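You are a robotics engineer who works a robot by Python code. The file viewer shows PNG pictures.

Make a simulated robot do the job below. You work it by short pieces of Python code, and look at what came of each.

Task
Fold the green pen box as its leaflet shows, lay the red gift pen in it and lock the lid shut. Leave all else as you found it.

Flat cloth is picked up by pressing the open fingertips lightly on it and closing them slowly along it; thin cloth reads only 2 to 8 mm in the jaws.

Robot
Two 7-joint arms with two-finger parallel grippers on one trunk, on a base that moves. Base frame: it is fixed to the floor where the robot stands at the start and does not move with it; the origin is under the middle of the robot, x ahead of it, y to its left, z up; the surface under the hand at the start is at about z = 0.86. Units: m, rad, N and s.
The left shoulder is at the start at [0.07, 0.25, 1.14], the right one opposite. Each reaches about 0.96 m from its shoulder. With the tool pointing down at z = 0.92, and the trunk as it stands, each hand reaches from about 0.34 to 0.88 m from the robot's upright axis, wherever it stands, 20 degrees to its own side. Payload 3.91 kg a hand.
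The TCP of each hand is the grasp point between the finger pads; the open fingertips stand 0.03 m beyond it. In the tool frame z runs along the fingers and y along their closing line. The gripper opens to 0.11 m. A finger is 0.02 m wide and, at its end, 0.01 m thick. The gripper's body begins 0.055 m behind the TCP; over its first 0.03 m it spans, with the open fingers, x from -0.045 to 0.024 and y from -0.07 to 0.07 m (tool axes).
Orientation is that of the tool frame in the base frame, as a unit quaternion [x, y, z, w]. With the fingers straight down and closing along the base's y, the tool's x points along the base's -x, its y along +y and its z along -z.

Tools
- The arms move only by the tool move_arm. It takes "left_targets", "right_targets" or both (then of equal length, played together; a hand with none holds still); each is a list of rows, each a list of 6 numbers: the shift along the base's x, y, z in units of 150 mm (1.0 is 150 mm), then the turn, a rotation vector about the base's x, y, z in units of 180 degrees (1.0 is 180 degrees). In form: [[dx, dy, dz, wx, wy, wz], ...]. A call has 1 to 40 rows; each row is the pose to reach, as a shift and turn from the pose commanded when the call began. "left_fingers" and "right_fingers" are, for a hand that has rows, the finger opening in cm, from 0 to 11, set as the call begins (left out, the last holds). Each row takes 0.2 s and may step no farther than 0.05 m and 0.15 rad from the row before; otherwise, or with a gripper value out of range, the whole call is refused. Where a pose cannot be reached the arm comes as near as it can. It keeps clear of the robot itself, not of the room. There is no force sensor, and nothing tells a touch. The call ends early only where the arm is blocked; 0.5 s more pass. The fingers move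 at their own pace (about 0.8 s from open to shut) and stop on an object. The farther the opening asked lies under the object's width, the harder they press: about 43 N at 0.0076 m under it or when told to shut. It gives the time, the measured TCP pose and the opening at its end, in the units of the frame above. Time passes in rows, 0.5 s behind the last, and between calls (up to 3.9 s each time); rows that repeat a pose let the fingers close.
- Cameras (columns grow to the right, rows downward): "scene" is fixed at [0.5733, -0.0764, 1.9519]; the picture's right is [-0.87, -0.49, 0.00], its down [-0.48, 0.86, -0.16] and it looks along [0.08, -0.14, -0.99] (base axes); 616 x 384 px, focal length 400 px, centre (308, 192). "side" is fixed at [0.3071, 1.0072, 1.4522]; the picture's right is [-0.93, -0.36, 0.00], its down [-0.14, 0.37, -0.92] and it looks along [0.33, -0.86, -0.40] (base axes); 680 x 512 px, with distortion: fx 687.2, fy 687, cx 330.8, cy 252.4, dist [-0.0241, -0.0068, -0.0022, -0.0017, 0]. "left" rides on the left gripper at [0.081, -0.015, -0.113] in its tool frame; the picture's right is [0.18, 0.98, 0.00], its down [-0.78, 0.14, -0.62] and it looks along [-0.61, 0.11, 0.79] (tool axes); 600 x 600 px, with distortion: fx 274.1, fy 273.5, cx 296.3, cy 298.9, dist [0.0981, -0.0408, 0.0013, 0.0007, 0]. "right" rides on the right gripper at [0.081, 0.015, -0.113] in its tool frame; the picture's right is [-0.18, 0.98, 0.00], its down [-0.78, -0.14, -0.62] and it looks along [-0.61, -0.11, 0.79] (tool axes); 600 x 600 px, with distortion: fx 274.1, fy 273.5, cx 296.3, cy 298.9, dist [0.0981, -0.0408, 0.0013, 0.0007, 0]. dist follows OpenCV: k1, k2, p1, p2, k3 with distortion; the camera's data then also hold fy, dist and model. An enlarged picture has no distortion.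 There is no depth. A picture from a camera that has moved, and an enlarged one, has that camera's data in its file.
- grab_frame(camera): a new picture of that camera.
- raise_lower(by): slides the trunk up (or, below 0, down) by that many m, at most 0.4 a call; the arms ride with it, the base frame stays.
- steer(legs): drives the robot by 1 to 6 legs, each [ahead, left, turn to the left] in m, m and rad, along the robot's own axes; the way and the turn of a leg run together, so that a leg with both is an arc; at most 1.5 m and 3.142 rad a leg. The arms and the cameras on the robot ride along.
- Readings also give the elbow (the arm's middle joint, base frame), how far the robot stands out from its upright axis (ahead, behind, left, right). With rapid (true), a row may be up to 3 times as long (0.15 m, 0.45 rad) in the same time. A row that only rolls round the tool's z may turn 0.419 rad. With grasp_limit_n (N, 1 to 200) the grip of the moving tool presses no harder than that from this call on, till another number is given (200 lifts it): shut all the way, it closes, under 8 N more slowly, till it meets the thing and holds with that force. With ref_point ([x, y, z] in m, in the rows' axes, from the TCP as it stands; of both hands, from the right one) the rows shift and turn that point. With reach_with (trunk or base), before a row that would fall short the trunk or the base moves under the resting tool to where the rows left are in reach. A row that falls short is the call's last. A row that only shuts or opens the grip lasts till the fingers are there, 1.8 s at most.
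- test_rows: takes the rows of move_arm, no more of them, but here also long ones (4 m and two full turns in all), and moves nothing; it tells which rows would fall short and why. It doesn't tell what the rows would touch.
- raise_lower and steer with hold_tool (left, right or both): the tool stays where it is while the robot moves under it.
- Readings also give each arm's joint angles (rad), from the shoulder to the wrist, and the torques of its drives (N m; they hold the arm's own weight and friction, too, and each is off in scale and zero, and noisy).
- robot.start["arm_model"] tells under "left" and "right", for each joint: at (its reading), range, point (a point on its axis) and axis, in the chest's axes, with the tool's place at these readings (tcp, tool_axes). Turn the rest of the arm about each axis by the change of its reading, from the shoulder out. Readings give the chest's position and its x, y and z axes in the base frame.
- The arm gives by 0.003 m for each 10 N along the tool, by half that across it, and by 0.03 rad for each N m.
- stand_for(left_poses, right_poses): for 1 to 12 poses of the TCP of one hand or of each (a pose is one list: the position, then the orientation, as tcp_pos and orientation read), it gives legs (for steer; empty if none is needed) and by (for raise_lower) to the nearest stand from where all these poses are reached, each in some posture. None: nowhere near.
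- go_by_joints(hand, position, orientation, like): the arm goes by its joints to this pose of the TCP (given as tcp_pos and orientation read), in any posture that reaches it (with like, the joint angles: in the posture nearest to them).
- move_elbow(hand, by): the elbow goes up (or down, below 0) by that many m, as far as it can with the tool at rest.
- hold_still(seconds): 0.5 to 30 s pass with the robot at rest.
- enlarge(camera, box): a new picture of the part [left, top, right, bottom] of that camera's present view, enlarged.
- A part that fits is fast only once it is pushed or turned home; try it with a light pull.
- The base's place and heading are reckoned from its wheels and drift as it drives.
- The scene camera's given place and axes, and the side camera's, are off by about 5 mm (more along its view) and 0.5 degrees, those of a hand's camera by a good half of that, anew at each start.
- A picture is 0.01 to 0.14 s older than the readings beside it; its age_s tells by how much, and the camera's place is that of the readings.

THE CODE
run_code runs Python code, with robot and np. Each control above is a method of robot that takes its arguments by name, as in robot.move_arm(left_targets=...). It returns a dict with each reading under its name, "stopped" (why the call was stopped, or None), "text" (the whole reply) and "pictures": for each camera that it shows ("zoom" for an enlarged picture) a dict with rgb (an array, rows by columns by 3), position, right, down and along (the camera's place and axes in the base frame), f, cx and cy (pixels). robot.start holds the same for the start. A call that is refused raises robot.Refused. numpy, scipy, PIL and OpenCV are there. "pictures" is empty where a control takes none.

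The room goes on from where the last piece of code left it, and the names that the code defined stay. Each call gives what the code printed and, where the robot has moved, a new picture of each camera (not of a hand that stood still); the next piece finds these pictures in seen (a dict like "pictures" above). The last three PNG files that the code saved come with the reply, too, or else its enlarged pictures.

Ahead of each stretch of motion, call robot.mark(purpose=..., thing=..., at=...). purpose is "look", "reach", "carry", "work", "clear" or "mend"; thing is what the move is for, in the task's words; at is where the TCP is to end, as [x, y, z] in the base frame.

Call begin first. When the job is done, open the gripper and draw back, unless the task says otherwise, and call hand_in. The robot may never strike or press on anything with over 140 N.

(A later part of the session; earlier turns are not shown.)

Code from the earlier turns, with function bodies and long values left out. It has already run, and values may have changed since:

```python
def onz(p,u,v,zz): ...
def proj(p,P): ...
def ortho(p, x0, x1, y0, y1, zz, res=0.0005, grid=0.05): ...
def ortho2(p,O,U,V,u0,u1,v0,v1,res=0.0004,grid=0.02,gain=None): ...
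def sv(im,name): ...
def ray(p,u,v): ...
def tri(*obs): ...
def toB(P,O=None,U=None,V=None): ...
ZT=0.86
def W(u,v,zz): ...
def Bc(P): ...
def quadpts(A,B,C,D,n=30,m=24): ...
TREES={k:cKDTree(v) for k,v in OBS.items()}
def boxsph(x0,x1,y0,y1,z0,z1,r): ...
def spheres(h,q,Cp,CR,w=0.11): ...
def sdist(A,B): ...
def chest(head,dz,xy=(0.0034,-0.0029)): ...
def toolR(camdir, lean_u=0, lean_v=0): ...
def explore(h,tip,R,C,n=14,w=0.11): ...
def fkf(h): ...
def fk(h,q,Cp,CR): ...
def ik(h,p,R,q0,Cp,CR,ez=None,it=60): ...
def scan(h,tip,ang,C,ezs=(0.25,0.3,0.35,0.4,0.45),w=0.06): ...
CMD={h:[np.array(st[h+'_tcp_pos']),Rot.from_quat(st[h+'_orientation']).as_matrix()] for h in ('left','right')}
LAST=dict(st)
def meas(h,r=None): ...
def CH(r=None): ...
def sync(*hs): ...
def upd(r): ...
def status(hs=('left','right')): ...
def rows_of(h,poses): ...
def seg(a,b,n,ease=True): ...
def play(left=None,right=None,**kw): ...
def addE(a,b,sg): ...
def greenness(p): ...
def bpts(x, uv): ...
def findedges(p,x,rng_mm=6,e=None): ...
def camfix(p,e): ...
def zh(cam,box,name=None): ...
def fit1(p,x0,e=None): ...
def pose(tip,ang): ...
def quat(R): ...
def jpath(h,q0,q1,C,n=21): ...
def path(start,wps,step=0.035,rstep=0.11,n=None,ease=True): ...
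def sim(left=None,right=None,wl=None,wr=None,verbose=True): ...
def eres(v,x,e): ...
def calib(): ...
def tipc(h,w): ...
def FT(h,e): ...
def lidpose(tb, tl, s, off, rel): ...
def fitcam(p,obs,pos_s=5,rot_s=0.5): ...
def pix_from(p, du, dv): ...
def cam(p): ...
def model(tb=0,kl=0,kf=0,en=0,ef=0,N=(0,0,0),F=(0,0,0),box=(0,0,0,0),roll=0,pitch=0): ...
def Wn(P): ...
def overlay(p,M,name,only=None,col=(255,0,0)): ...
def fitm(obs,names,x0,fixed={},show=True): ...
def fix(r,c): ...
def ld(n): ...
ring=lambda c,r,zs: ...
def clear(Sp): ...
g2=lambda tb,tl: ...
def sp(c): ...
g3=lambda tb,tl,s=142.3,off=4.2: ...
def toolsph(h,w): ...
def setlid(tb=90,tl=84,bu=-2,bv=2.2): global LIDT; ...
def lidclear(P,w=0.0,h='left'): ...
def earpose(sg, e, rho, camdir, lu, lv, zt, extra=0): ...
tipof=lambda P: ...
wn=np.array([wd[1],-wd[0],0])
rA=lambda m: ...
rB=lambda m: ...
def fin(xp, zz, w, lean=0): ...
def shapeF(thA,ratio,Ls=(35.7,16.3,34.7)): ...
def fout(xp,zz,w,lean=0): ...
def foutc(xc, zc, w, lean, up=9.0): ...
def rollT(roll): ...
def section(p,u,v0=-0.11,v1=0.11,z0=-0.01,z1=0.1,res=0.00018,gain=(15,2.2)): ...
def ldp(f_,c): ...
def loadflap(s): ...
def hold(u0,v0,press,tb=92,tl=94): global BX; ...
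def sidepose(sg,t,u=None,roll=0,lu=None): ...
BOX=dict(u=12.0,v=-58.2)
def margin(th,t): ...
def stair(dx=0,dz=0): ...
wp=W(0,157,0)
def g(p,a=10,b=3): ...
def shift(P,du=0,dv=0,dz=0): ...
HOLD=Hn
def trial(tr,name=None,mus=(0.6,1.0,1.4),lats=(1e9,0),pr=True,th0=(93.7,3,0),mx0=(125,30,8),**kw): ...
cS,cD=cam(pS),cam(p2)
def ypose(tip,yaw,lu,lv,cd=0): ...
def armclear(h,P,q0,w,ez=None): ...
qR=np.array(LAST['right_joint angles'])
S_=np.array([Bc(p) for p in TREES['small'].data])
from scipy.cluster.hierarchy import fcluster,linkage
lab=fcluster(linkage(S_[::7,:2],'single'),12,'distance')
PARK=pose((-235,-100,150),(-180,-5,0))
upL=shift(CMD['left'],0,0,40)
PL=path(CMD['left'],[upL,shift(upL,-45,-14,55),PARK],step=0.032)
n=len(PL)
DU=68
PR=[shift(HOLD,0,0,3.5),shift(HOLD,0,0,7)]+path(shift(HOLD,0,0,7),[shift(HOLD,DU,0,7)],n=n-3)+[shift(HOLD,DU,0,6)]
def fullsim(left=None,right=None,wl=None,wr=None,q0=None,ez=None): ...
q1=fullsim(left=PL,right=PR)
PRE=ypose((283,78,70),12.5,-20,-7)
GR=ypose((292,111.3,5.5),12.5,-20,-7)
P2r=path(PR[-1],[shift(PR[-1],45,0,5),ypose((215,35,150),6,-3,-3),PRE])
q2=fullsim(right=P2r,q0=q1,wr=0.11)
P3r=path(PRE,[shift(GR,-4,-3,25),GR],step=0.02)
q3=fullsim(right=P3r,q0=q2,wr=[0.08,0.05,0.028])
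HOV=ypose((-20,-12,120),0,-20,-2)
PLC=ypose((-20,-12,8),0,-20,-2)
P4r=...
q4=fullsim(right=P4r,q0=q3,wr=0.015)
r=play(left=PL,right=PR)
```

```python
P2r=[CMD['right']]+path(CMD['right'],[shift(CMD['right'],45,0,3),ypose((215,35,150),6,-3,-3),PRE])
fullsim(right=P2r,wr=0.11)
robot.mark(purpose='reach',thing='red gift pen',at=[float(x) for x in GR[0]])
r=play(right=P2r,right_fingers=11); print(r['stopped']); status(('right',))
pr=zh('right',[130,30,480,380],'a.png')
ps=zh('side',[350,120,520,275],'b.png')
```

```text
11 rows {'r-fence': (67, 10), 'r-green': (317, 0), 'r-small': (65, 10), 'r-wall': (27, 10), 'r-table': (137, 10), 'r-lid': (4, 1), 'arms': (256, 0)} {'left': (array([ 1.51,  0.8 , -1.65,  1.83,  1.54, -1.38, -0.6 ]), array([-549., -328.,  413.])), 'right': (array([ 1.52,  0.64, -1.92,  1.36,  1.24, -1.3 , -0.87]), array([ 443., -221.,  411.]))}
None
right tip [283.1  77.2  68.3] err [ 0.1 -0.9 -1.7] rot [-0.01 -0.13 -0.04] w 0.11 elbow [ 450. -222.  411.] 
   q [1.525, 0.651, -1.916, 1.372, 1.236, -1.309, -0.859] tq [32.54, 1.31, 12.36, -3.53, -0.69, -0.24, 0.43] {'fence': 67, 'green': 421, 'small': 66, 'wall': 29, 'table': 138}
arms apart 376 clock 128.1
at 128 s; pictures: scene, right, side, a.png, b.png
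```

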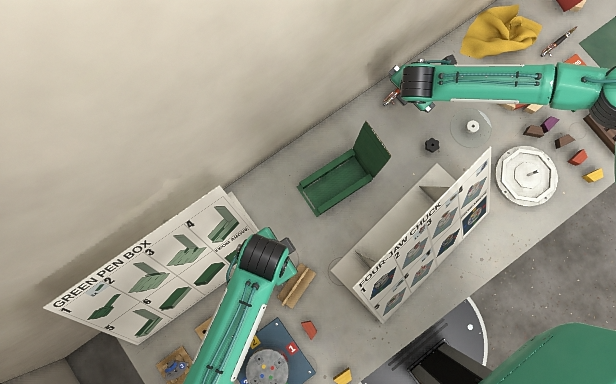

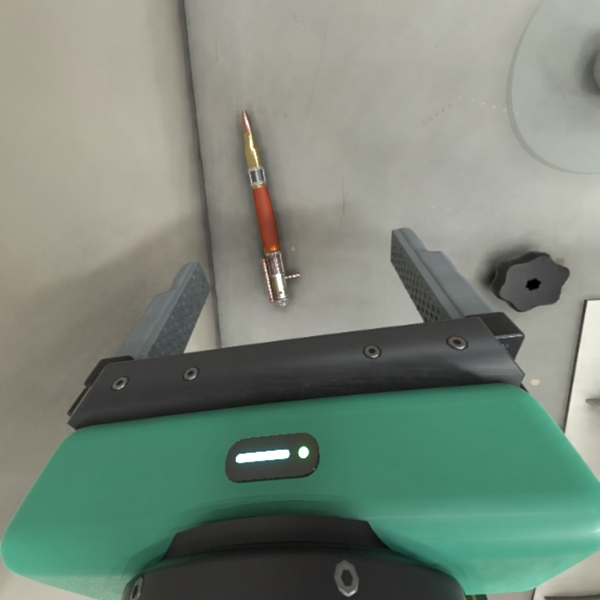

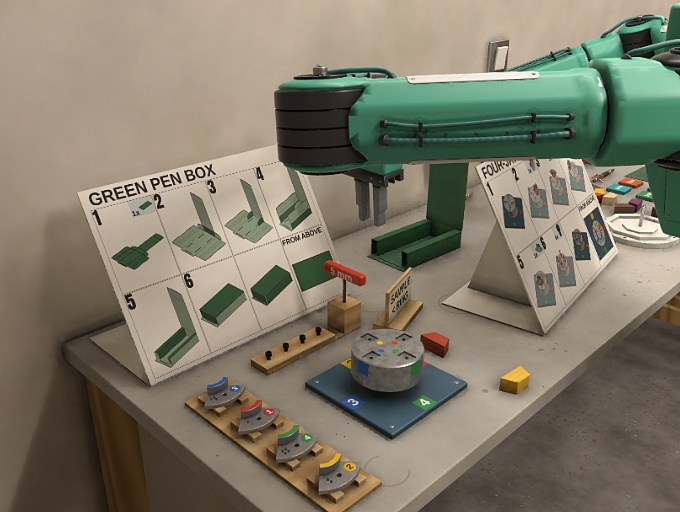

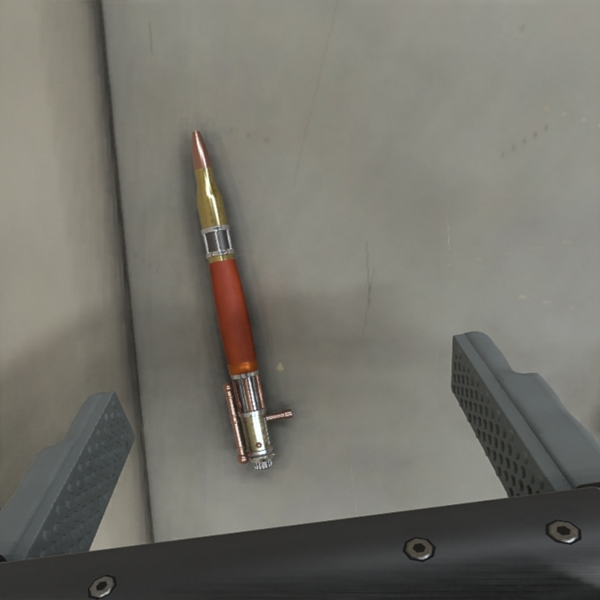

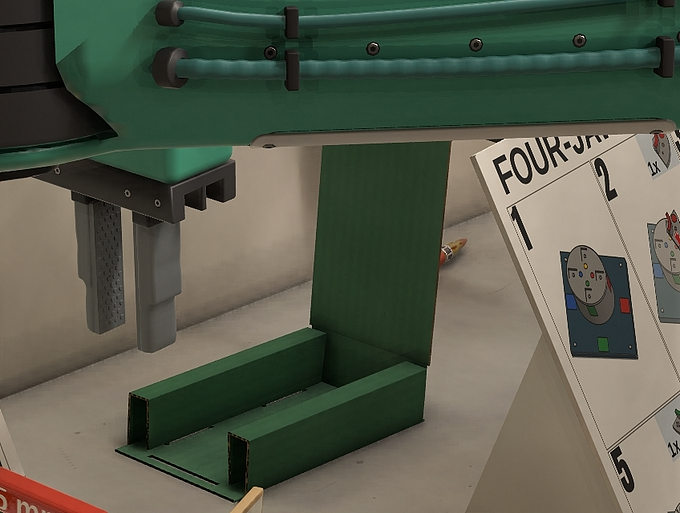

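```python
cR=cam(pr)
for nme,uv in (('tip',(196,131)),('barrel front',(222,262)),('barrel rear',(243,374)),('rear',(263,468)),('lever',(291,413))):
    print(nme,Bc(onz(cR,*uv,0.866)).round(1),Bc(onz(cR,*uv,0.867)).round(1))
for uv in ((101,20),(125,260),(151,520)): print('wall foot',Bc(onz(cR,*uv,0.859)).round(1))
print('tri',Bc(tri((cR,196,131),(cD,546,142),(cS,437,94))[0]),Bc(tri((cR,243,374),(cD,298,297),(cS,233,298))[0]))
# fingertip check in the same picture
p,R=meas('right')
for sg in (1,-1):
    for x in (0.01,-0.01): print(sg,x,proj(cR,p+R@np.array([x,sg*0.055,0.03])).round())
pw=zh('side',[470,25,530,85],'c.png'); cw=cam(pw)
for uv in ((265,130),(440,120),(440,380),(265,400)):
    d=ray(cw,*uv); o=np.array(cw['position']); t=((wp-o)@wn)/(d@wn); print('switch',Bc(o+t*d).round())
pc_=zh('scene',[285,115,405,225],'b.png')
```

```text
tip [375.3 130.7   6. ] [375.1 130.3   7. ]
barrel front [325.9 119.6   6. ] [325.9 119.3   7. ]
barrel rear [277.2 109.4   6. ] [277.4 109.1   7. ]
rear [231.   98.4   6. ] [231.4  98.1   7. ]
lever [260.5  85.6   6. ] [260.7  85.4   7. ]
wall foot [415.9 173.1  -1. ]
wall foot [325.2 169.2  -1. ]
wall foot [189.5 163.3  -1. ]
tri [375.1752 130.0729   6.1   ] [279.0214 108.478    8.    ]
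1 0.01 [454. 341.]
1 -0.01 [453. 395.]
-1 0.01 [122. 395.]
-1 -0.01 [143. 443.]
switch [461. 176. 379.]
switch [557. 180. 374.]
switch [573. 181. 294.]
switch [474. 177. 300.]
at 128 s; pictures: c.png, b.png
```

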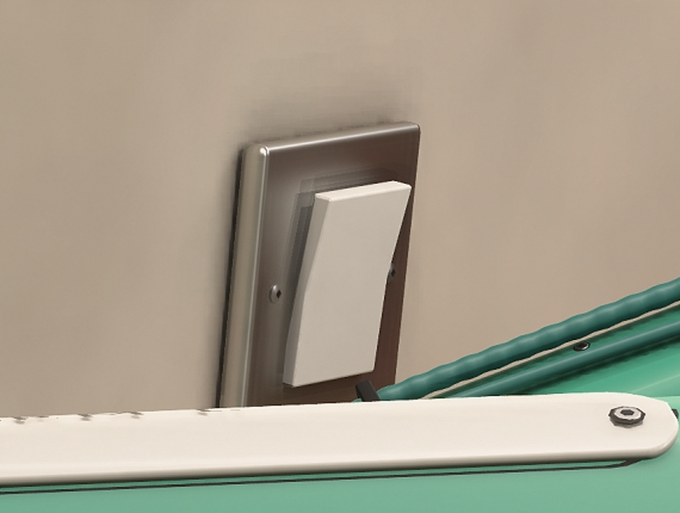

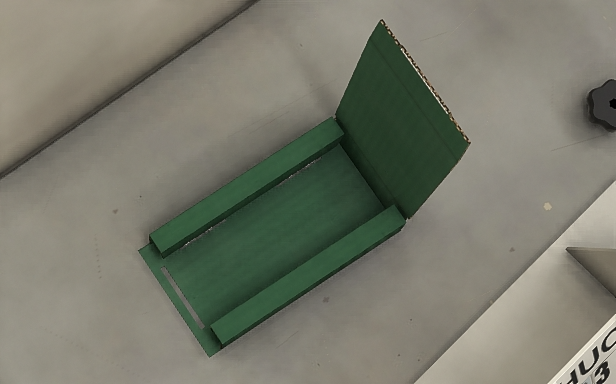

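```python
GR=ypose((297,113.6,6.4),12.5,-20,-7)
P3r=path(CMD['right'],[shift(GR,-7,-8,36),shift(GR,-4,-2.5,14),GR],step=0.018)
for a in P3r: print(Bc(a[0]+0.03*a[1][:,2]).round(1))
fullsim(right=P3r,wr=[0.11,0.09,0.06,0.035,0.027])
r=play(right=P3r,right_fingers=2.7); print(r['stopped']); status(('right',))
pr=zh('right',[200,120,400,320],'a.png')
```

```text
[285.4  89.3  62.6]
[288.3 101.1  50.5]
[291.  108.1  35. ]
[293.5 111.5  18.2]
[297.  113.6   6.4]
5 rows {'r-fence': (57, 4), 'r-green': (422, 0), 'r-small': (12, 4), 'r-wall': (13, 4), 'r-table': (73, 4), 'r-lid': (83, 0), 'arms': (380, 0)} {'left': (array([ 1.51,  0.8 , -1.65,  1.83,  1.55, -1.39, -0.61]), array([-548., -327.,  413.])), 'right': (array([ 1.41,  0.55, -1.92,  1.1 ,  1.25, -1.19, -0.97]), array([ 410., -209.,  370.]))}
None
right tip [297.6 112.9   5.4] err [ 0.5 -0.6 -1. ] rot [ 0.04  0.2  -0.01] w 0.0271 elbow [ 411. -208.  370.] 
   q [1.412, 0.552, -1.918, 1.112, 1.243, -1.192, -0.965] tq [32.86, 2.25, 10.74, -4.14, -0.66, -0.12, 0.4] {'fence': 57, 'green': 433, 'small': 12, 'wall': 15, 'table': 76}
arms apart 380 clock 129.6
at 130 s; pictures: scene, right, side, a.png
```

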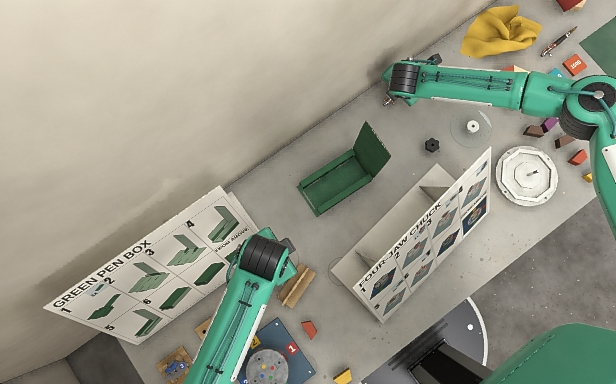

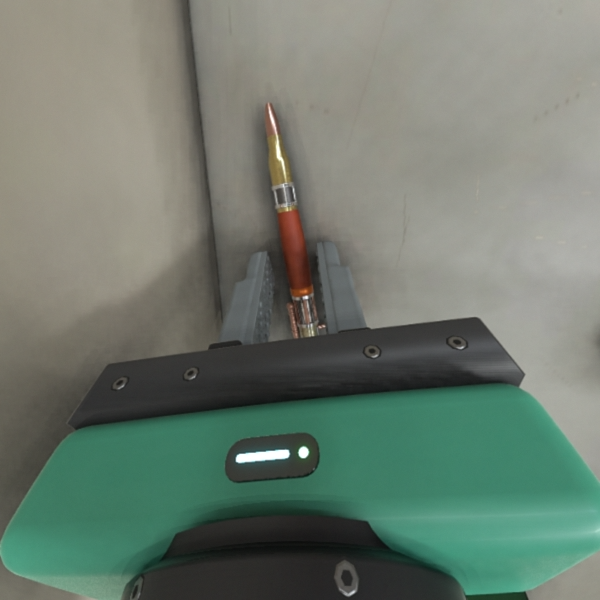

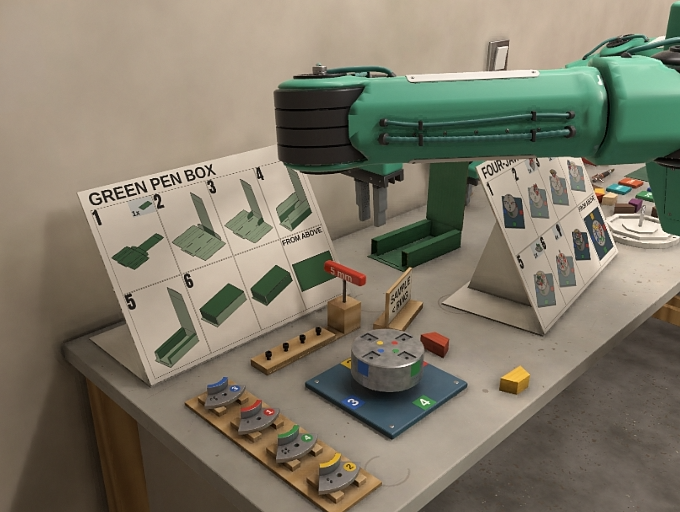

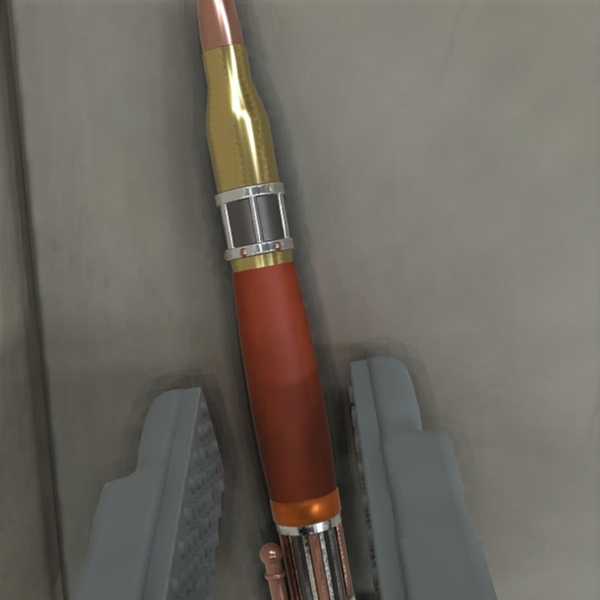

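```python
r=play(right=[CMD['right']],right_fingers=0,grasp_limit_n=22); print(r['stopped']); status(('right',))
pr=zh('right',[200,120,400,320],'a.png')
obs=[(pc_,'floor',1,(138,251)),(pc_,'floor',2,(208,357)),(pc_,'flap',1,(380,20)),(pc_,'flap',6,(470,143)),(pc_,'lid',3,(408,220)),(pc_,'lid',0,(335,118)),
     (ps,'floor',1,(114,450)),(ps,'floor',3,(423,420)),(ps,'lid',3,(431,365)),(ps,'lid',0,(309,325)),(ps,'slotF',0,(148,457))]
M,fit=fitm(obs,['bu','bv','byaw','bz','tb','kl'],[80,-12,0,0,88,0],fixed=dict(en=90,ef=90,F0=90,F1=90,F2=90,N0=90,N1=90,N2=90))
overlay(pc_,M,'b.png')
```

```text
None
right tip [297.6 113.1   6.2] err [ 0.7 -0.7 -0.2] rot [-0.04 -0.29 -0.01] w 0.0129 elbow [ 415. -213.  373.] 
   q [1.412, 0.555, -1.918, 1.119, 1.236, -1.187, -0.958] tq [33.2, 1.23, 10.55, -4.15, -0.48, -0.12, 0.45] {'fence': 57, 'green': 433, 'small': 5, 'wall': 16, 'table': 76}
arms apart 380 clock 130.8
{'bu': np.float64(76.8), 'bv': np.float64(-12.6), 'byaw': np.float64(0.1), 'bz': np.float64(0.3), 'tb': np.float64(90.0), 'kl': np.float64(-1.5)} res [[-0.7, 0.5], [-0.3, 0.3], [0.8, 0.3], [-0.1, 0.9], [0.2, 0.2], [-0.5, -2.4], [1.3, 0.1], [0.8, -0.6], [-1.9, 0.6], [0.6, -0.2], [-0.3, 0.3]]
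at 131 s; pictures: scene, right, side, a.png, b.png
```

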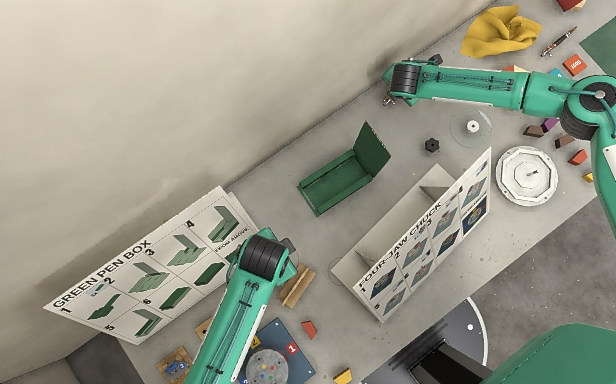

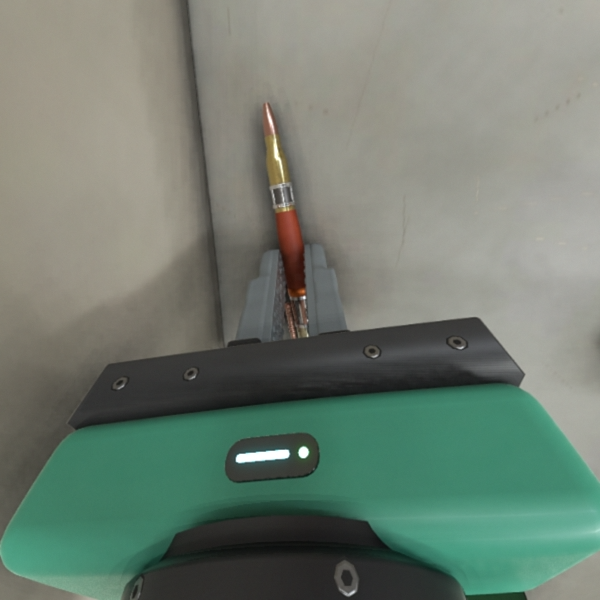

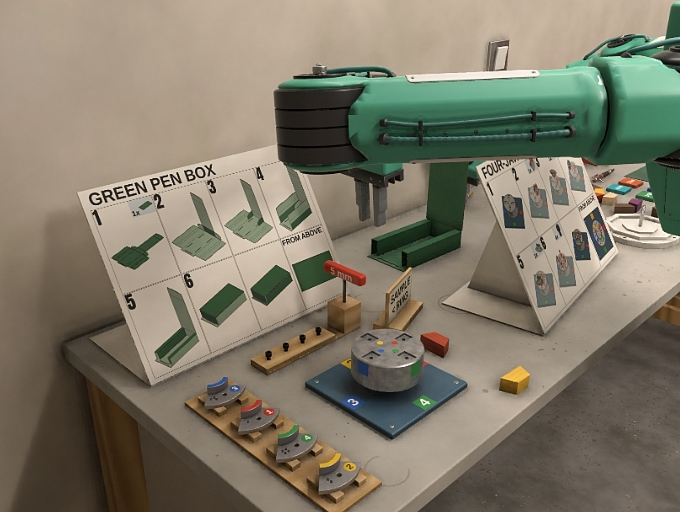

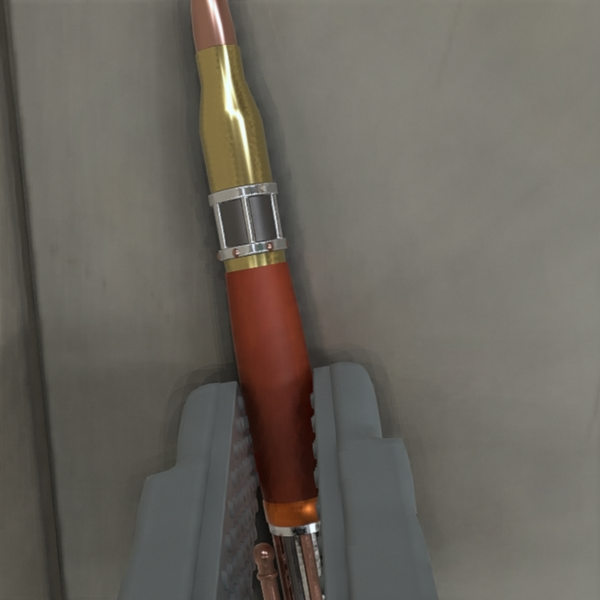

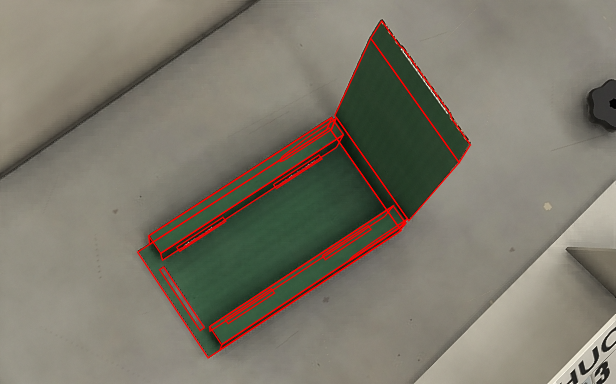

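```python
BOX.update(u=78.0,v=-12.6); setlid(90,88.5,78,-12.6)
p0,R0=meas('right')
PENT=np.array([R0.T@(W(231.4+s*(375.1-231.4),98.1+s*(130.3-98.1),7)-p0) for s in np.linspace(0,1,15)])
def penlid(P): return min(round(1000*float(LIDT.query(PENT@R.T+p)[0].min()-0.008)) for p,R in P)
LIFT=shift(GR,-10,-22,62)
Pl=path(CMD['right'],[shift(GR,-1,-3,16),LIFT],step=0.022)
qa=fullsim(right=Pl,wr=0.013)
PLC=ypose((BOX['u']-93.5,BOX['v'],8.5),0,-20,-2); HOV=shift(PLC,-14,0,75)
Pc=path(LIFT,[ypose((250,50,215),9,-20,-5),ypose((165,15,292),5,-20,-3),ypose((40,-8,303),1,-20,-2),ypose((-36,-12,265),0,-20,-2),ypose((-40,-12.6,180),0,-20,-2),HOV],step=0.042)
print('pen-lid',penlid(Pc))
C=CH()
for dz in (0.03,0.05,0.07):
    ez=fk('right',qa['right'],*C)[2][3][2]+dz
    qb,e=ik('right',*LIFT,qa['right'],*C,ez=ez); print(dz,qb.round(2),clear(spheres('right',qb,*C,0.013)))
    fullsim(right=Pc+path(HOV,[PLC]),q0={'right':qb},wr=0.024)
robot.mark(purpose='carry',thing='red gift pen',at=[float(x) for x in PLC[0]])
r=play(right=Pl); print(r['stopped']); status(('right',))
pr=zh('right',[200,120,400,320],'a.png')
```

```text
4 rows {'r-fence': (61, 0), 'r-green': (423, 3), 'r-small': (9, 0), 'r-wall': (16, 0), 'r-table': (87, 0), 'r-lid': (82, 3), 'arms': (380, 0)} {'left': (array([ 1.51,  0.8 , -1.66,  1.83,  1.54, -1.38, -0.61]), array([-549., -328.,  415.])), 'right': (array([ 1.51,  0.62, -1.91,  1.29,  1.25, -1.29, -0.91]), array([ 436., -218.,  408.]))}
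pen-lid 21
0.03 [ 1.61  0.58 -2.09  1.29  1.36 -1.2  -0.88] {'fence': 79, 'green': 423, 'small': 52, 'wall': 35, 'table': 135}
22 rows {'r-fence': (31, 21), 'r-green': (123, 20), 'r-small': (78, 0), 'r-wall': (40, 0), 'r-table': (77, 21), 'r-lid': (17, 21), 'arms': (53, 15)} {'left': (array([ 1.51,  0.8 , -1.66,  1.83,  1.54, -1.38, -0.61]), array([-549., -328.,  415.])), 'right': (array([ 1.48,  0.  , -2.08,  1.1 ,  1.56, -1.38, -0.36]), array([ 199., -172.,  389.]))}
0.05 [ 1.67  0.55 -2.21  1.29  1.44 -1.13 -0.87] {'fence': 83, 'green': 423, 'small': 52, 'wall': 35, 'table': 135}
22 rows {'r-fence': (43, 21), 'r-green': (123, 20), 'r-small': (78, 0), 'r-wall': (40, 0), 'r-table': (77, 21), 'r-lid': (26, 21), 'arms': (53, 15)} {'left': (array([ 1.51,  0.8 , -1.66,  1.83,  1.54, -1.38, -0.61]), array([-549., -328.,  415.])), 'right': (array([ 1.53, -0.03, -2.19,  1.1 ,  1.66, -1.32, -0.36]), array([ 187., -172.,  408.]))}
0.07 [ 1.73  0.51 -2.34  1.29  1.53 -1.06 -0.86] {'fence': 88, 'green': 423, 'small': 52, 'wall': 35, 'table': 135}
22 rows {'r-fence': (53, 21), 'r-green': (123, 20), 'r-small': (78, 0), 'r-wall': (40, 0), 'r-table': (77, 21), 'r-lid': (36, 21), 'arms': (53, 15)} {'left': (array([ 1.51,  0.8 , -1.66,  1.83,  1.54, -1.38, -0.61]), array([-549., -328.,  415.])), 'right': (array([ 1.58, -0.07, -2.3 ,  1.1 ,  1.77, -1.25, -0.37]), array([ 172., -173.,  427.]))}
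None
right tip [287.3  91.9  69.1] err [0.2 0.3 0.6] rot [-0.18 -0.13 -0.14] w 0.0129 elbow [ 441. -219.  413.] 
   q [1.525, 0.632, -1.918, 1.314, 1.253, -1.295, -0.894] tq [31.91, 1.15, 12.87, -4.1, -0.56, -0.19, 0.37] {'fence': 72, 'green': 424, 'small': 56, 'wall': 38, 'table': 139}
arms apart 380 clock 132.1
at 132 s; pictures: scene, right, side, a.png
```

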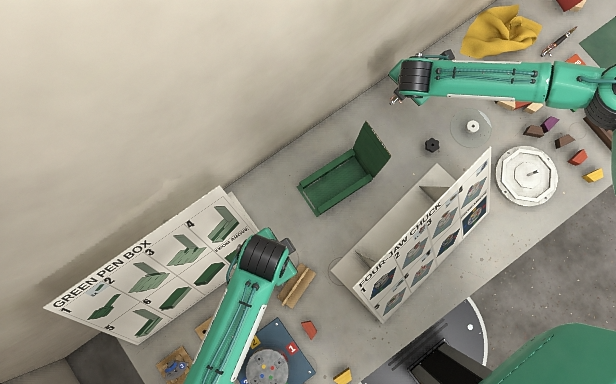

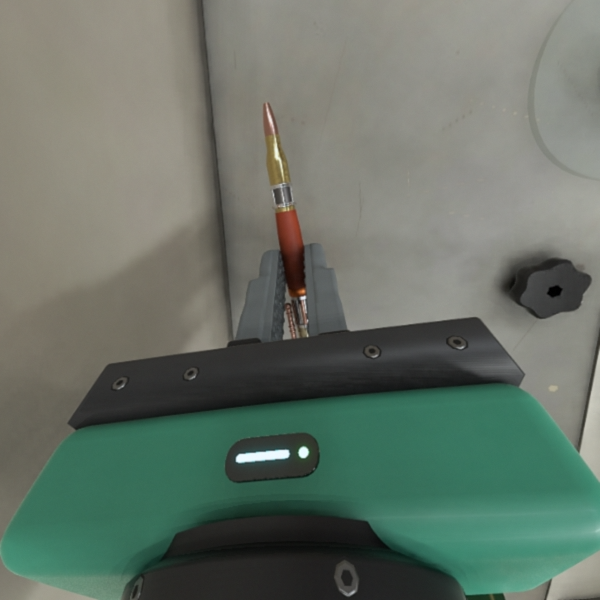

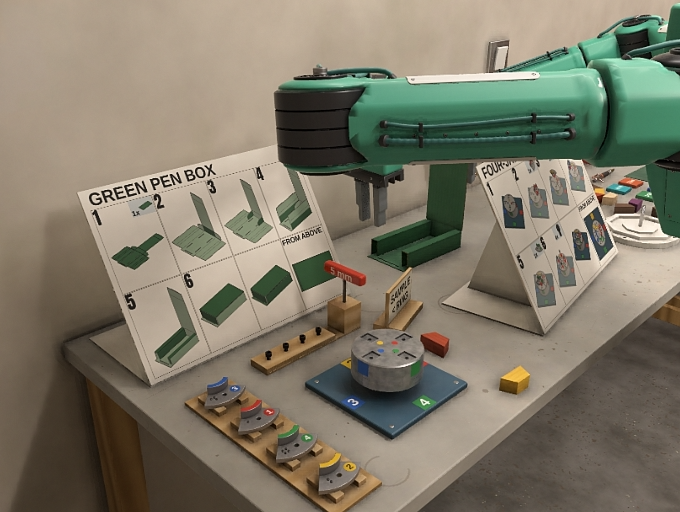

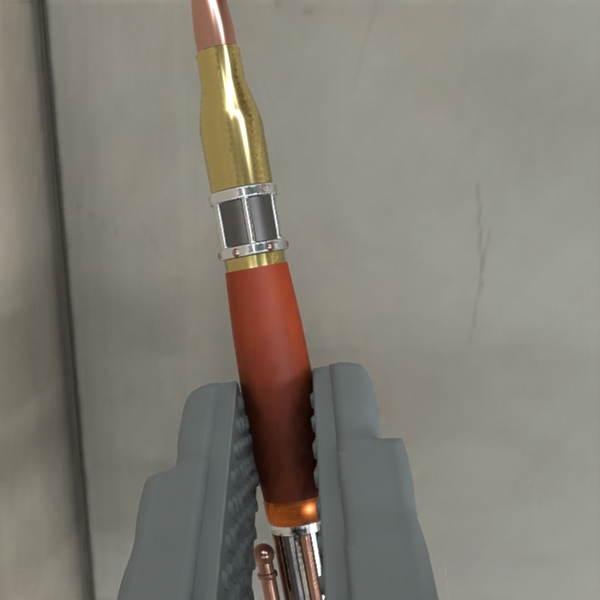

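```python
r=upd(robot.move_elbow(hand='right',by=0.06)); print(r['stopped']); status(('right',))
Pc=path(CMD['right'],[ypose((250,50,215),9,-20,-5),ypose((165,15,292),5,-20,-3),ypose((40,-8,303),1,-20,-2),ypose((-36,-12,265),0,-20,-2),ypose((-40,-12.6,180),0,-20,-2),HOV],step=0.040)
print('pen-lid',penlid(Pc)); fullsim(right=Pc+path(HOV,[PLC]),wr=0.024)
p,R=meas('right'); print(np.linalg.norm(p-CMD['right'][0]))
if np.linalg.norm(p-CMD['right'][0])<0.004 and LAST['right_gripper_width']>0.012:
    r=play(right=Pc); print(r['stopped']); status(('right',))
    pr=zh('right',[130,30,480,380],'a.png')
    ps=zh('side',[350,120,520,275],'b.png')
```

```text
None
right tip [287.5  91.2  68.6] err [ 0.6 -0.5  0.2] rot [-0.01 -0.16 -0.2 ] w 0.0129 elbow [ 409. -207.  473.] 
   q [1.721, 0.532, -2.292, 1.314, 1.489, -1.091, -0.848] tq [32.74, 0.18, 11.17, -6.76, -0.56, -0.28, 0.36] {'fence': 87, 'green': 422, 'small': 58, 'wall': 38, 'table': 140}
arms apart 380 clock 133.3
pen-lid 21
23 rows {'r-fence': (50, 22), 'r-green': (123, 21), 'r-small': (77, 0), 'r-wall': (40, 0), 'r-table': (77, 22), 'r-lid': (33, 22), 'arms': (54, 16)} {'left': (array([ 1.51,  0.8 , -1.65,  1.83,  1.54, -1.39, -0.61]), array([-550., -328.,  414.])), 'right': (array([ 1.57, -0.05, -2.26,  1.1 ,  1.73, -1.27, -0.37]), array([ 178., -172.,  420.]))}
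0.0007595100607311446
None
right tip [-29.5 -12.3  82.3] err [-0.1  0.3 -1.2] rot [-0.04  0.08  0.16] w 0.0128 elbow [ 199. -173.  446.] 
   q [1.632, 0.003, -2.089, 1.187, 1.677, -1.435, -0.342] tq [33.39, 1.31, 10.93, -5.6, -0.37, -0.34, 0.37] {'fence': 83, 'green': 125, 'small': 163, 'wall': 113, 'table': 152}
arms apart 62 clock 138.3
at 138 s; pictures: scene, right, side, a.png, b.png
```

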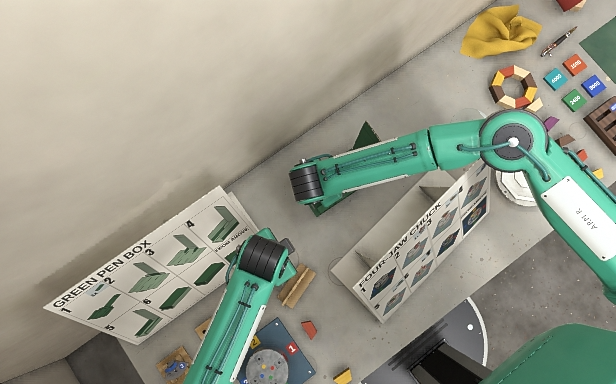

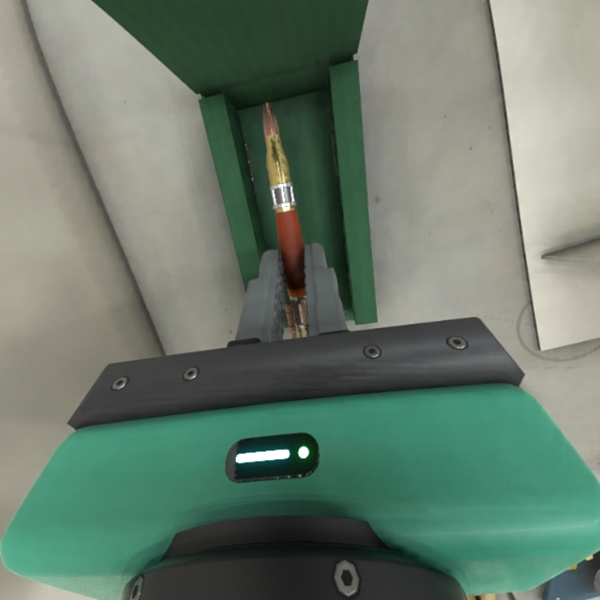

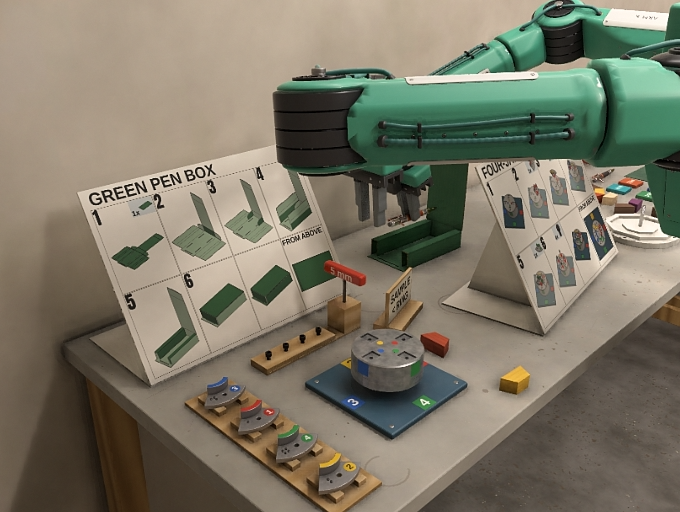

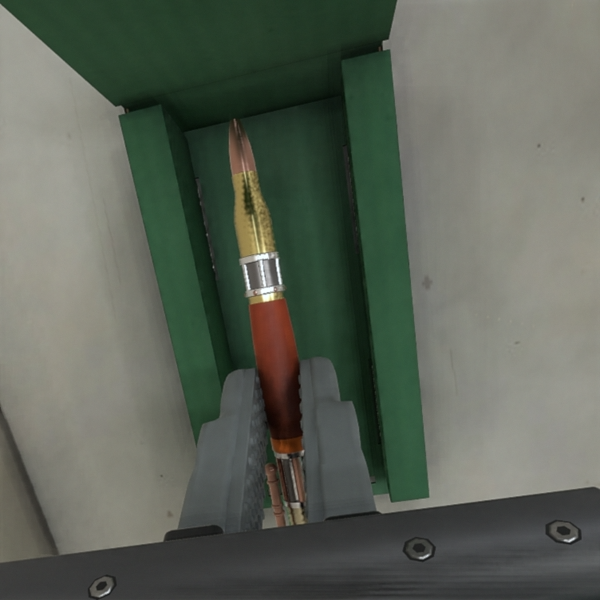

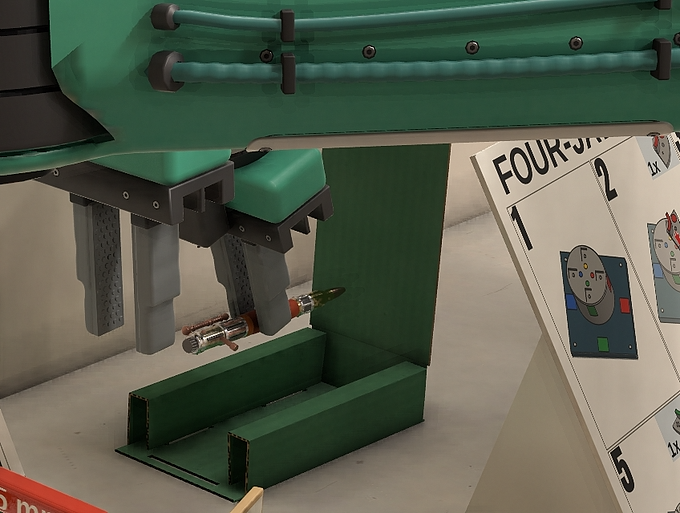

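```python
cR=cam(pr)
for nme,uv,zz in (('far rear top',(120,115),37.3),('near rear top',(391,50),37.3),('near front top',(429,498),37.3),('floor back far',(186,131),1.5),('floor back near',(343,95),1.5)):
    print(nme,Bc(onz(cR,*uv,0.86+zz/1000)).round(1))
PLC=ypose((BOX['u']-93.0,BOX['v']+1.0,8.6),0,-20,-2)
Pd=path(CMD['right'],[shift(PLC,-4,0,25),PLC],step=0.02)
print(penlid(Pd)); w_=fullsim(right=Pd,wr=0.024)
```

```text
far rear top [76.7 37.4 37.3]
near rear top [ 76.3 -62.8  37.3]
near front top [-92.9 -62.3  37.3]
floor back far [78.4 21.9  1.5]
floor back near [ 78.  -47.    1.5]
10
5 rows {'r-fence': (39, 4), 'r-green': (123, 3), 'r-small': (152, 4), 'r-wall': (111, 0), 'r-table': (77, 4), 'r-lid': (21, 4), 'arms': (65, 0)} {'left': (array([ 1.51,  0.8 , -1.65,  1.83,  1.54, -1.39, -0.6 ]), array([-550., -327.,  411.])), 'right': (array([ 1.52, -0.01, -2.14,  1.11,  1.62, -1.34, -0.36]), array([ 193., -170.,  400.]))}
at 138 s; pictures: none, as the robot has not moved
```

```python
BOX.update(u=79.2,v=-12.6)
PLC=ypose((BOX['u']-93.7,BOX['v']+1.0,8.6),0,-20,-2)
Pd=path(CMD['right'],[shift(PLC,-4,0,25),PLC],step=0.018)
r=play(right=Pd); print(r['stopped']); status(('right',))
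if r['stopped'] is None:
    robot.mark(purpose='clear',thing='red gift pen',at=[float(x) for x in PLC[0]])
    r=play(right=[CMD['right']],right_fingers=2.6); print(r['stopped']); status(('right',))
pr=zh('right',[130,0,480,350],'a.png')
ps=zh('side',[350,170,490,275],'b.png')
```

```text
None
right tip [-13.5 -11.    5.9] err [ 0.9  0.6 -2.7] rot [-0.04  0.08  0.16] w 0.0128 elbow [ 194. -173.  403.] 
   q [1.51, -0.005, -2.138, 1.11, 1.607, -1.349, -0.354] tq [33.77, 0.0, 10.83, -5.78, -0.47, -0.45, 0.42] {'fence': 40, 'green': 125, 'small': 153, 'wall': 112, 'table': 80}
arms apart 77 clock 139.8
None
right tip [-13.7 -11.8   8.5] err [ 0.6 -0.1 -0.2] rot [-0.17  0.26  0.04] w 0.0261 elbow [ 196. -174.  400.] 
   q [1.51, -0.007, -2.138, 1.11, 1.607, -1.351, -0.354] tq [32.96, 0.27, 10.5, -5.74, -0.27, -0.4, 0.4] {'fence': 40, 'green': 124, 'small': 152, 'wall': 113, 'table': 80}
arms apart 76 clock 140.3
at 140 s; pictures: scene, right, side, a.png, b.png
```

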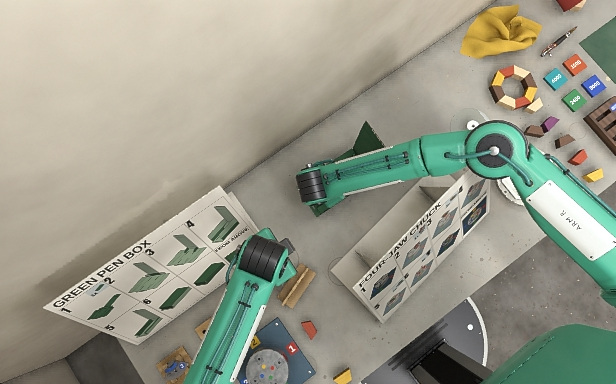

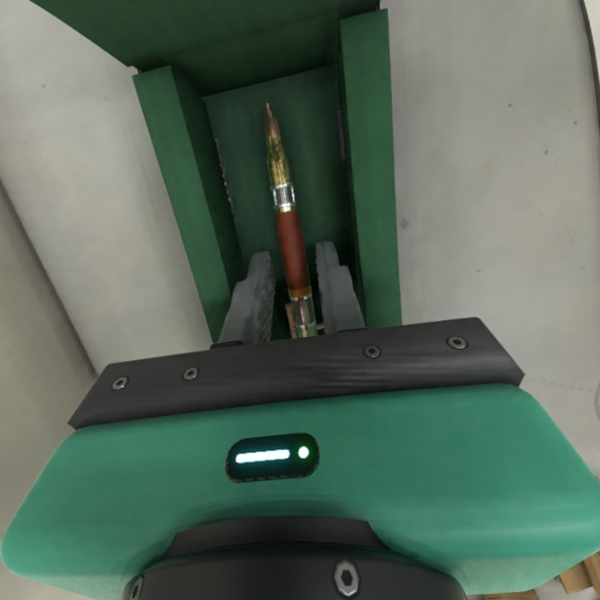

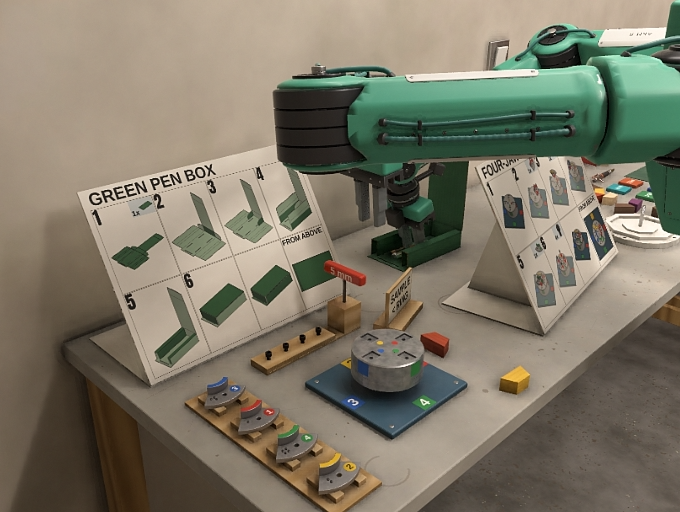

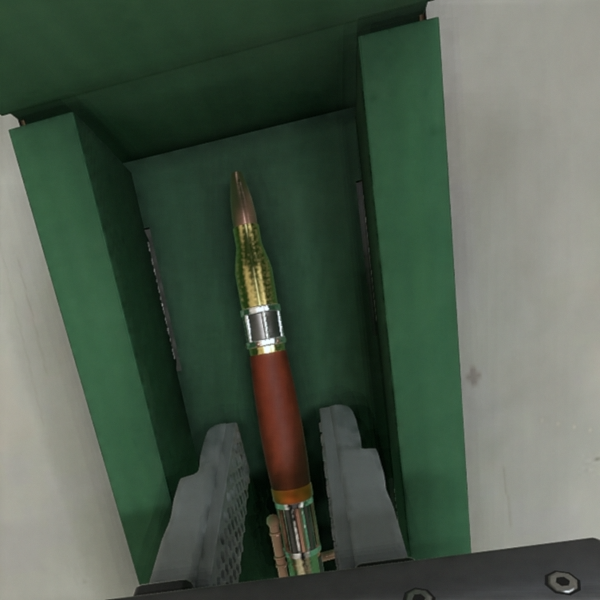

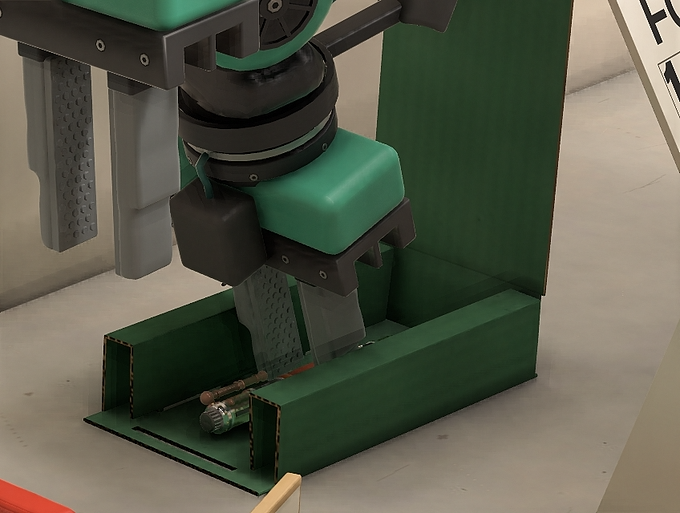

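```python
setlid(90,88.5,BOX['u'],BOX['v']); bu,bv=BOX['u'],BOX['v']
BG=pose((bu-12,bv,13.5),(0,48,0))
def along(P,d): return (P[0]+P[1][:,2]*d/1000,P[1])
TOP=ypose((70,-12,290),0,-6,0)
RA=path(CMD['right'],[shift(PLC,-16,0,50),ypose((-32,-12,190),0,-19,-1),ypose((-5,-12,275),0,-14,0),TOP],step=0.044)
RB=path(TOP,[pose((150,-12,255),(0,8,0)),pose((165,-12,160),(0,28,0)),pose((135,bv,80),(0,44,0)),along(BG,-40),BG],step=0.040,rstep=0.12)
LL=-5
def corner(c,side,lu=LL):   # pose of the closed left fingers with their lower corner (side -1: toward -u, +1: toward +u) at c=(u,z) in the box frame
    l=np.radians(lu); return pose((BOX['u']+c[0]-side*10*np.cos(l),BOX['v'],c[1]+side*10*np.sin(l)),(-180,lu,0))
def lidpt(al,s,off=0.8):
    a=np.radians(al); return (-s*np.cos(a)+off*np.sin(a),38.3+s*np.sin(a)+off*np.cos(a))
HOOK=corner((13,229),-1)
LB=path(CMD['left'],[pose((-110,-55,235),(-180,LL,0)),pose((20,-18,278),(-180,LL,0)),shift(HOOK,-4,0,43),HOOK],step=0.034)
print(len(RA),len(RB),len(LB))
qa=fullsim(right=RA,wr=0.026)
n=max(len(RB),len(LB))
RB=path(TOP,[pose((150,-12,255),(0,8,0)),pose((165,-12,160),(0,28,0)),pose((135,bv,80),(0,44,0)),along(BG,-40),BG],n=n)
qb=fullsim(left=LB,right=RB,q0=qa,wr=0.11,wl=0.0)
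for a,b in zip(LB+[LB[-1]]*5,RB): print(Bc(a[0]+0.03*a[1][:,2]).round(),Bc(b[0]+0.03*b[1][:,2]).round(),lidclear([b],0.11,'right'))
def flappt(be,r,lift=0):
    b=np.radians(be); return (-174.5-r*np.cos(b)-0.8*np.sin(b),38.9+lift-r*np.sin(b)+0.8*np.cos(b))
SW=[corner(lidpt(a,s),-1) for a,s in ((88,190),(75,193),(60,197),(45,203),(30,209),(15,214),(5,216))]
FO=[corner(flappt(b,22,l),1) for b,l in ((0,0),(20,0),(40,0),(57,0),(65,2),(71,4.5))]
for a in SW+FO: print(Bc(a[0]+0.03*a[1][:,2]).round(1))
qc=fullsim(left=path(HOOK,SW+FO,step=0.03),q0=qb,wl=0,wr=0.10)
```

```text
10 12 15
10 rows {'r-fence': (52, 0), 'r-green': (118, 0), 'r-small': (151, 0), 'r-wall': (109, 4), 'r-table': (101, 0), 'r-lid': (40, 0), 'arms': (60, 1)} {'left': (array([ 1.51,  0.79, -1.66,  1.83,  1.54, -1.38, -0.6 ]), array([-549., -328.,  416.])), 'right': (array([ 1.9 ,  0.42, -1.88,  1.5 ,  1.84, -1.52, -0.49]), array([ 361., -203.,  555.]))}
15 rows {'l-fence': (107, 2), 'l-green': (91, 0), 'l-small': (96, 0), 'l-wall': (114, 10), 'l-table': (246, 0), 'l-lid': (6, 14), 'r-fence': (45, 14), 'r-green': (322, 14), 'r-small': (19, 14), 'r-wall': (101, 0), 'r-table': (26, 14), 'r-lid': (7, 13), 'arms': (84, 14)} {'left': (array([ 1.61, -0.08, -1.6 ,  1.08,  1.65, -1.49, -0.49]), array([-235., -202.,  450.])), 'right': (array([ 1.15,  0.7 , -1.65,  1.38,  2.21, -0.72, -1.33]), array([ 463., -260.,  309.]))}
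[-221.  -94.  162.] [ 90. -12. 286.] [37]
[-204.  -88.  177.] [113. -12. 280.] [38]
[-183.  -80.  192.] [134. -12. 270.] [48]
[-160.  -72.  208.] [149. -12. 257.] [57]
[-135.  -63.  223.] [155. -12. 240.] [63]
[-108.  -54.  236.] [161. -12. 214.] [69]
[-78. -45. 250.] [164. -12. 184.] [74]
[-48. -35. 263.] [165. -12. 156.] [76]
[-17. -26. 273.] [158. -12. 127.] [71]
[ 14. -19. 278.] [146. -12.  99.] [60]
[ 48. -15. 278.] [132. -13.  76.] [48]
[ 83. -13. 276.] [114. -13.  56.] [31]
[ 98. -13. 273.] [ 96. -13.  39.] [15]
[101. -13. 255.] [ 80. -13.  25.] [7]
[102. -13. 230.] [ 67. -13.  13.] [7]
[ 83.3 -12.6 229.1]
[ 40.  -12.6 225.8]
[ -8.6 -12.6 210.2]
[-53.8 -12.6 183.3]
[-91.4 -12.6 144.4]
[-117.3  -12.6   95.3]
[-125.9  -12.6   58.8]
[-127.3  -12.6   38.8]
[-126.2  -12.6   31.3]
[-122.6  -12.6   24.5]
[-117.9  -12.6   20. ]
[-115.3  -12.6   20.4]
[-113.2  -12.6   22. ]
14 rows {'l-fence': (117, 13), 'l-green': (33, 12), 'l-small': (108, 12), 'l-wall': (105, 9), 'l-table': (105, 13), 'l-lid': (-3, 0), 'arms': (99, 0)} {'left': (array([ 1.34,  0.36, -1.73,  1.32,  1.47, -1.22, -0.66]), array([-405., -240.,  347.])), 'right': (array([ 1.15,  0.7 , -1.65,  1.38,  2.21, -0.72, -1.33]), array([ 463., -260.,  309.]))}
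at 140 s; pictures: none, as the robot has not moved
```

```python
HOOK=corner((16,229),-1)
LB=path(CMD['left'],[pose((-110,-55,237),(-180,LL,0)),pose((20,-18,280),(-180,LL,0)),shift(HOOK,-3,0,45),HOOK],n=15)
robot.mark(purpose='reach',thing='back of the green pen box',at=[float(x) for x in BG[0]])
r=play(right=RA); print(r['stopped']); status(('right',))
RB=path(CMD['right'],[pose((150,-12,255),(0,8,0)),pose((165,-12,160),(0,28,0)),pose((135,bv,80),(0,44,0)),along(BG,-40),BG],n=15)
wst=fullsim(left=LB,right=RB,wr=0.11,wl=0.0)
pr=zh('right',[130,0,480,350],'a.png')
pc_=zh('scene',[285,115,405,225],'b.png')
```

```text
None
right tip [ 69.6 -12.  290.4] err [-0.4 -0.1  0.4] rot [ 0.03 -0.2   0.31] w 0.0261 elbow [ 366. -208.  554.] 
   q [1.916, 0.419, -1.878, 1.504, 1.845, -1.527, -0.485] tq [31.17, 0.78, 12.89, -6.05, -0.22, -0.2, 0.36] {'fence': 158, 'green': 303, 'small': 324, 'wall': 116, 'table': 375}
arms apart 223 clock 142.8
15 rows {'l-fence': (107, 2), 'l-green': (92, 0), 'l-small': (96, 0), 'l-wall': (114, 10), 'l-table': (246, 0), 'l-lid': (9, 14), 'r-fence': (46, 14), 'r-green': (322, 14), 'r-small': (19, 14), 'r-wall': (101, 0), 'r-table': (26, 14), 'r-lid': (7, 13), 'arms': (81, 14)} {'left': (array([ 1.61, -0.08, -1.6 ,  1.07,  1.66, -1.49, -0.49]), array([-232., -203.,  450.])), 'right': (array([ 1.16,  0.7 , -1.65,  1.38,  2.2 , -0.72, -1.32]), array([ 464., -260.,  307.]))}
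at 143 s; pictures: scene, right, side, a.png, b.png
```

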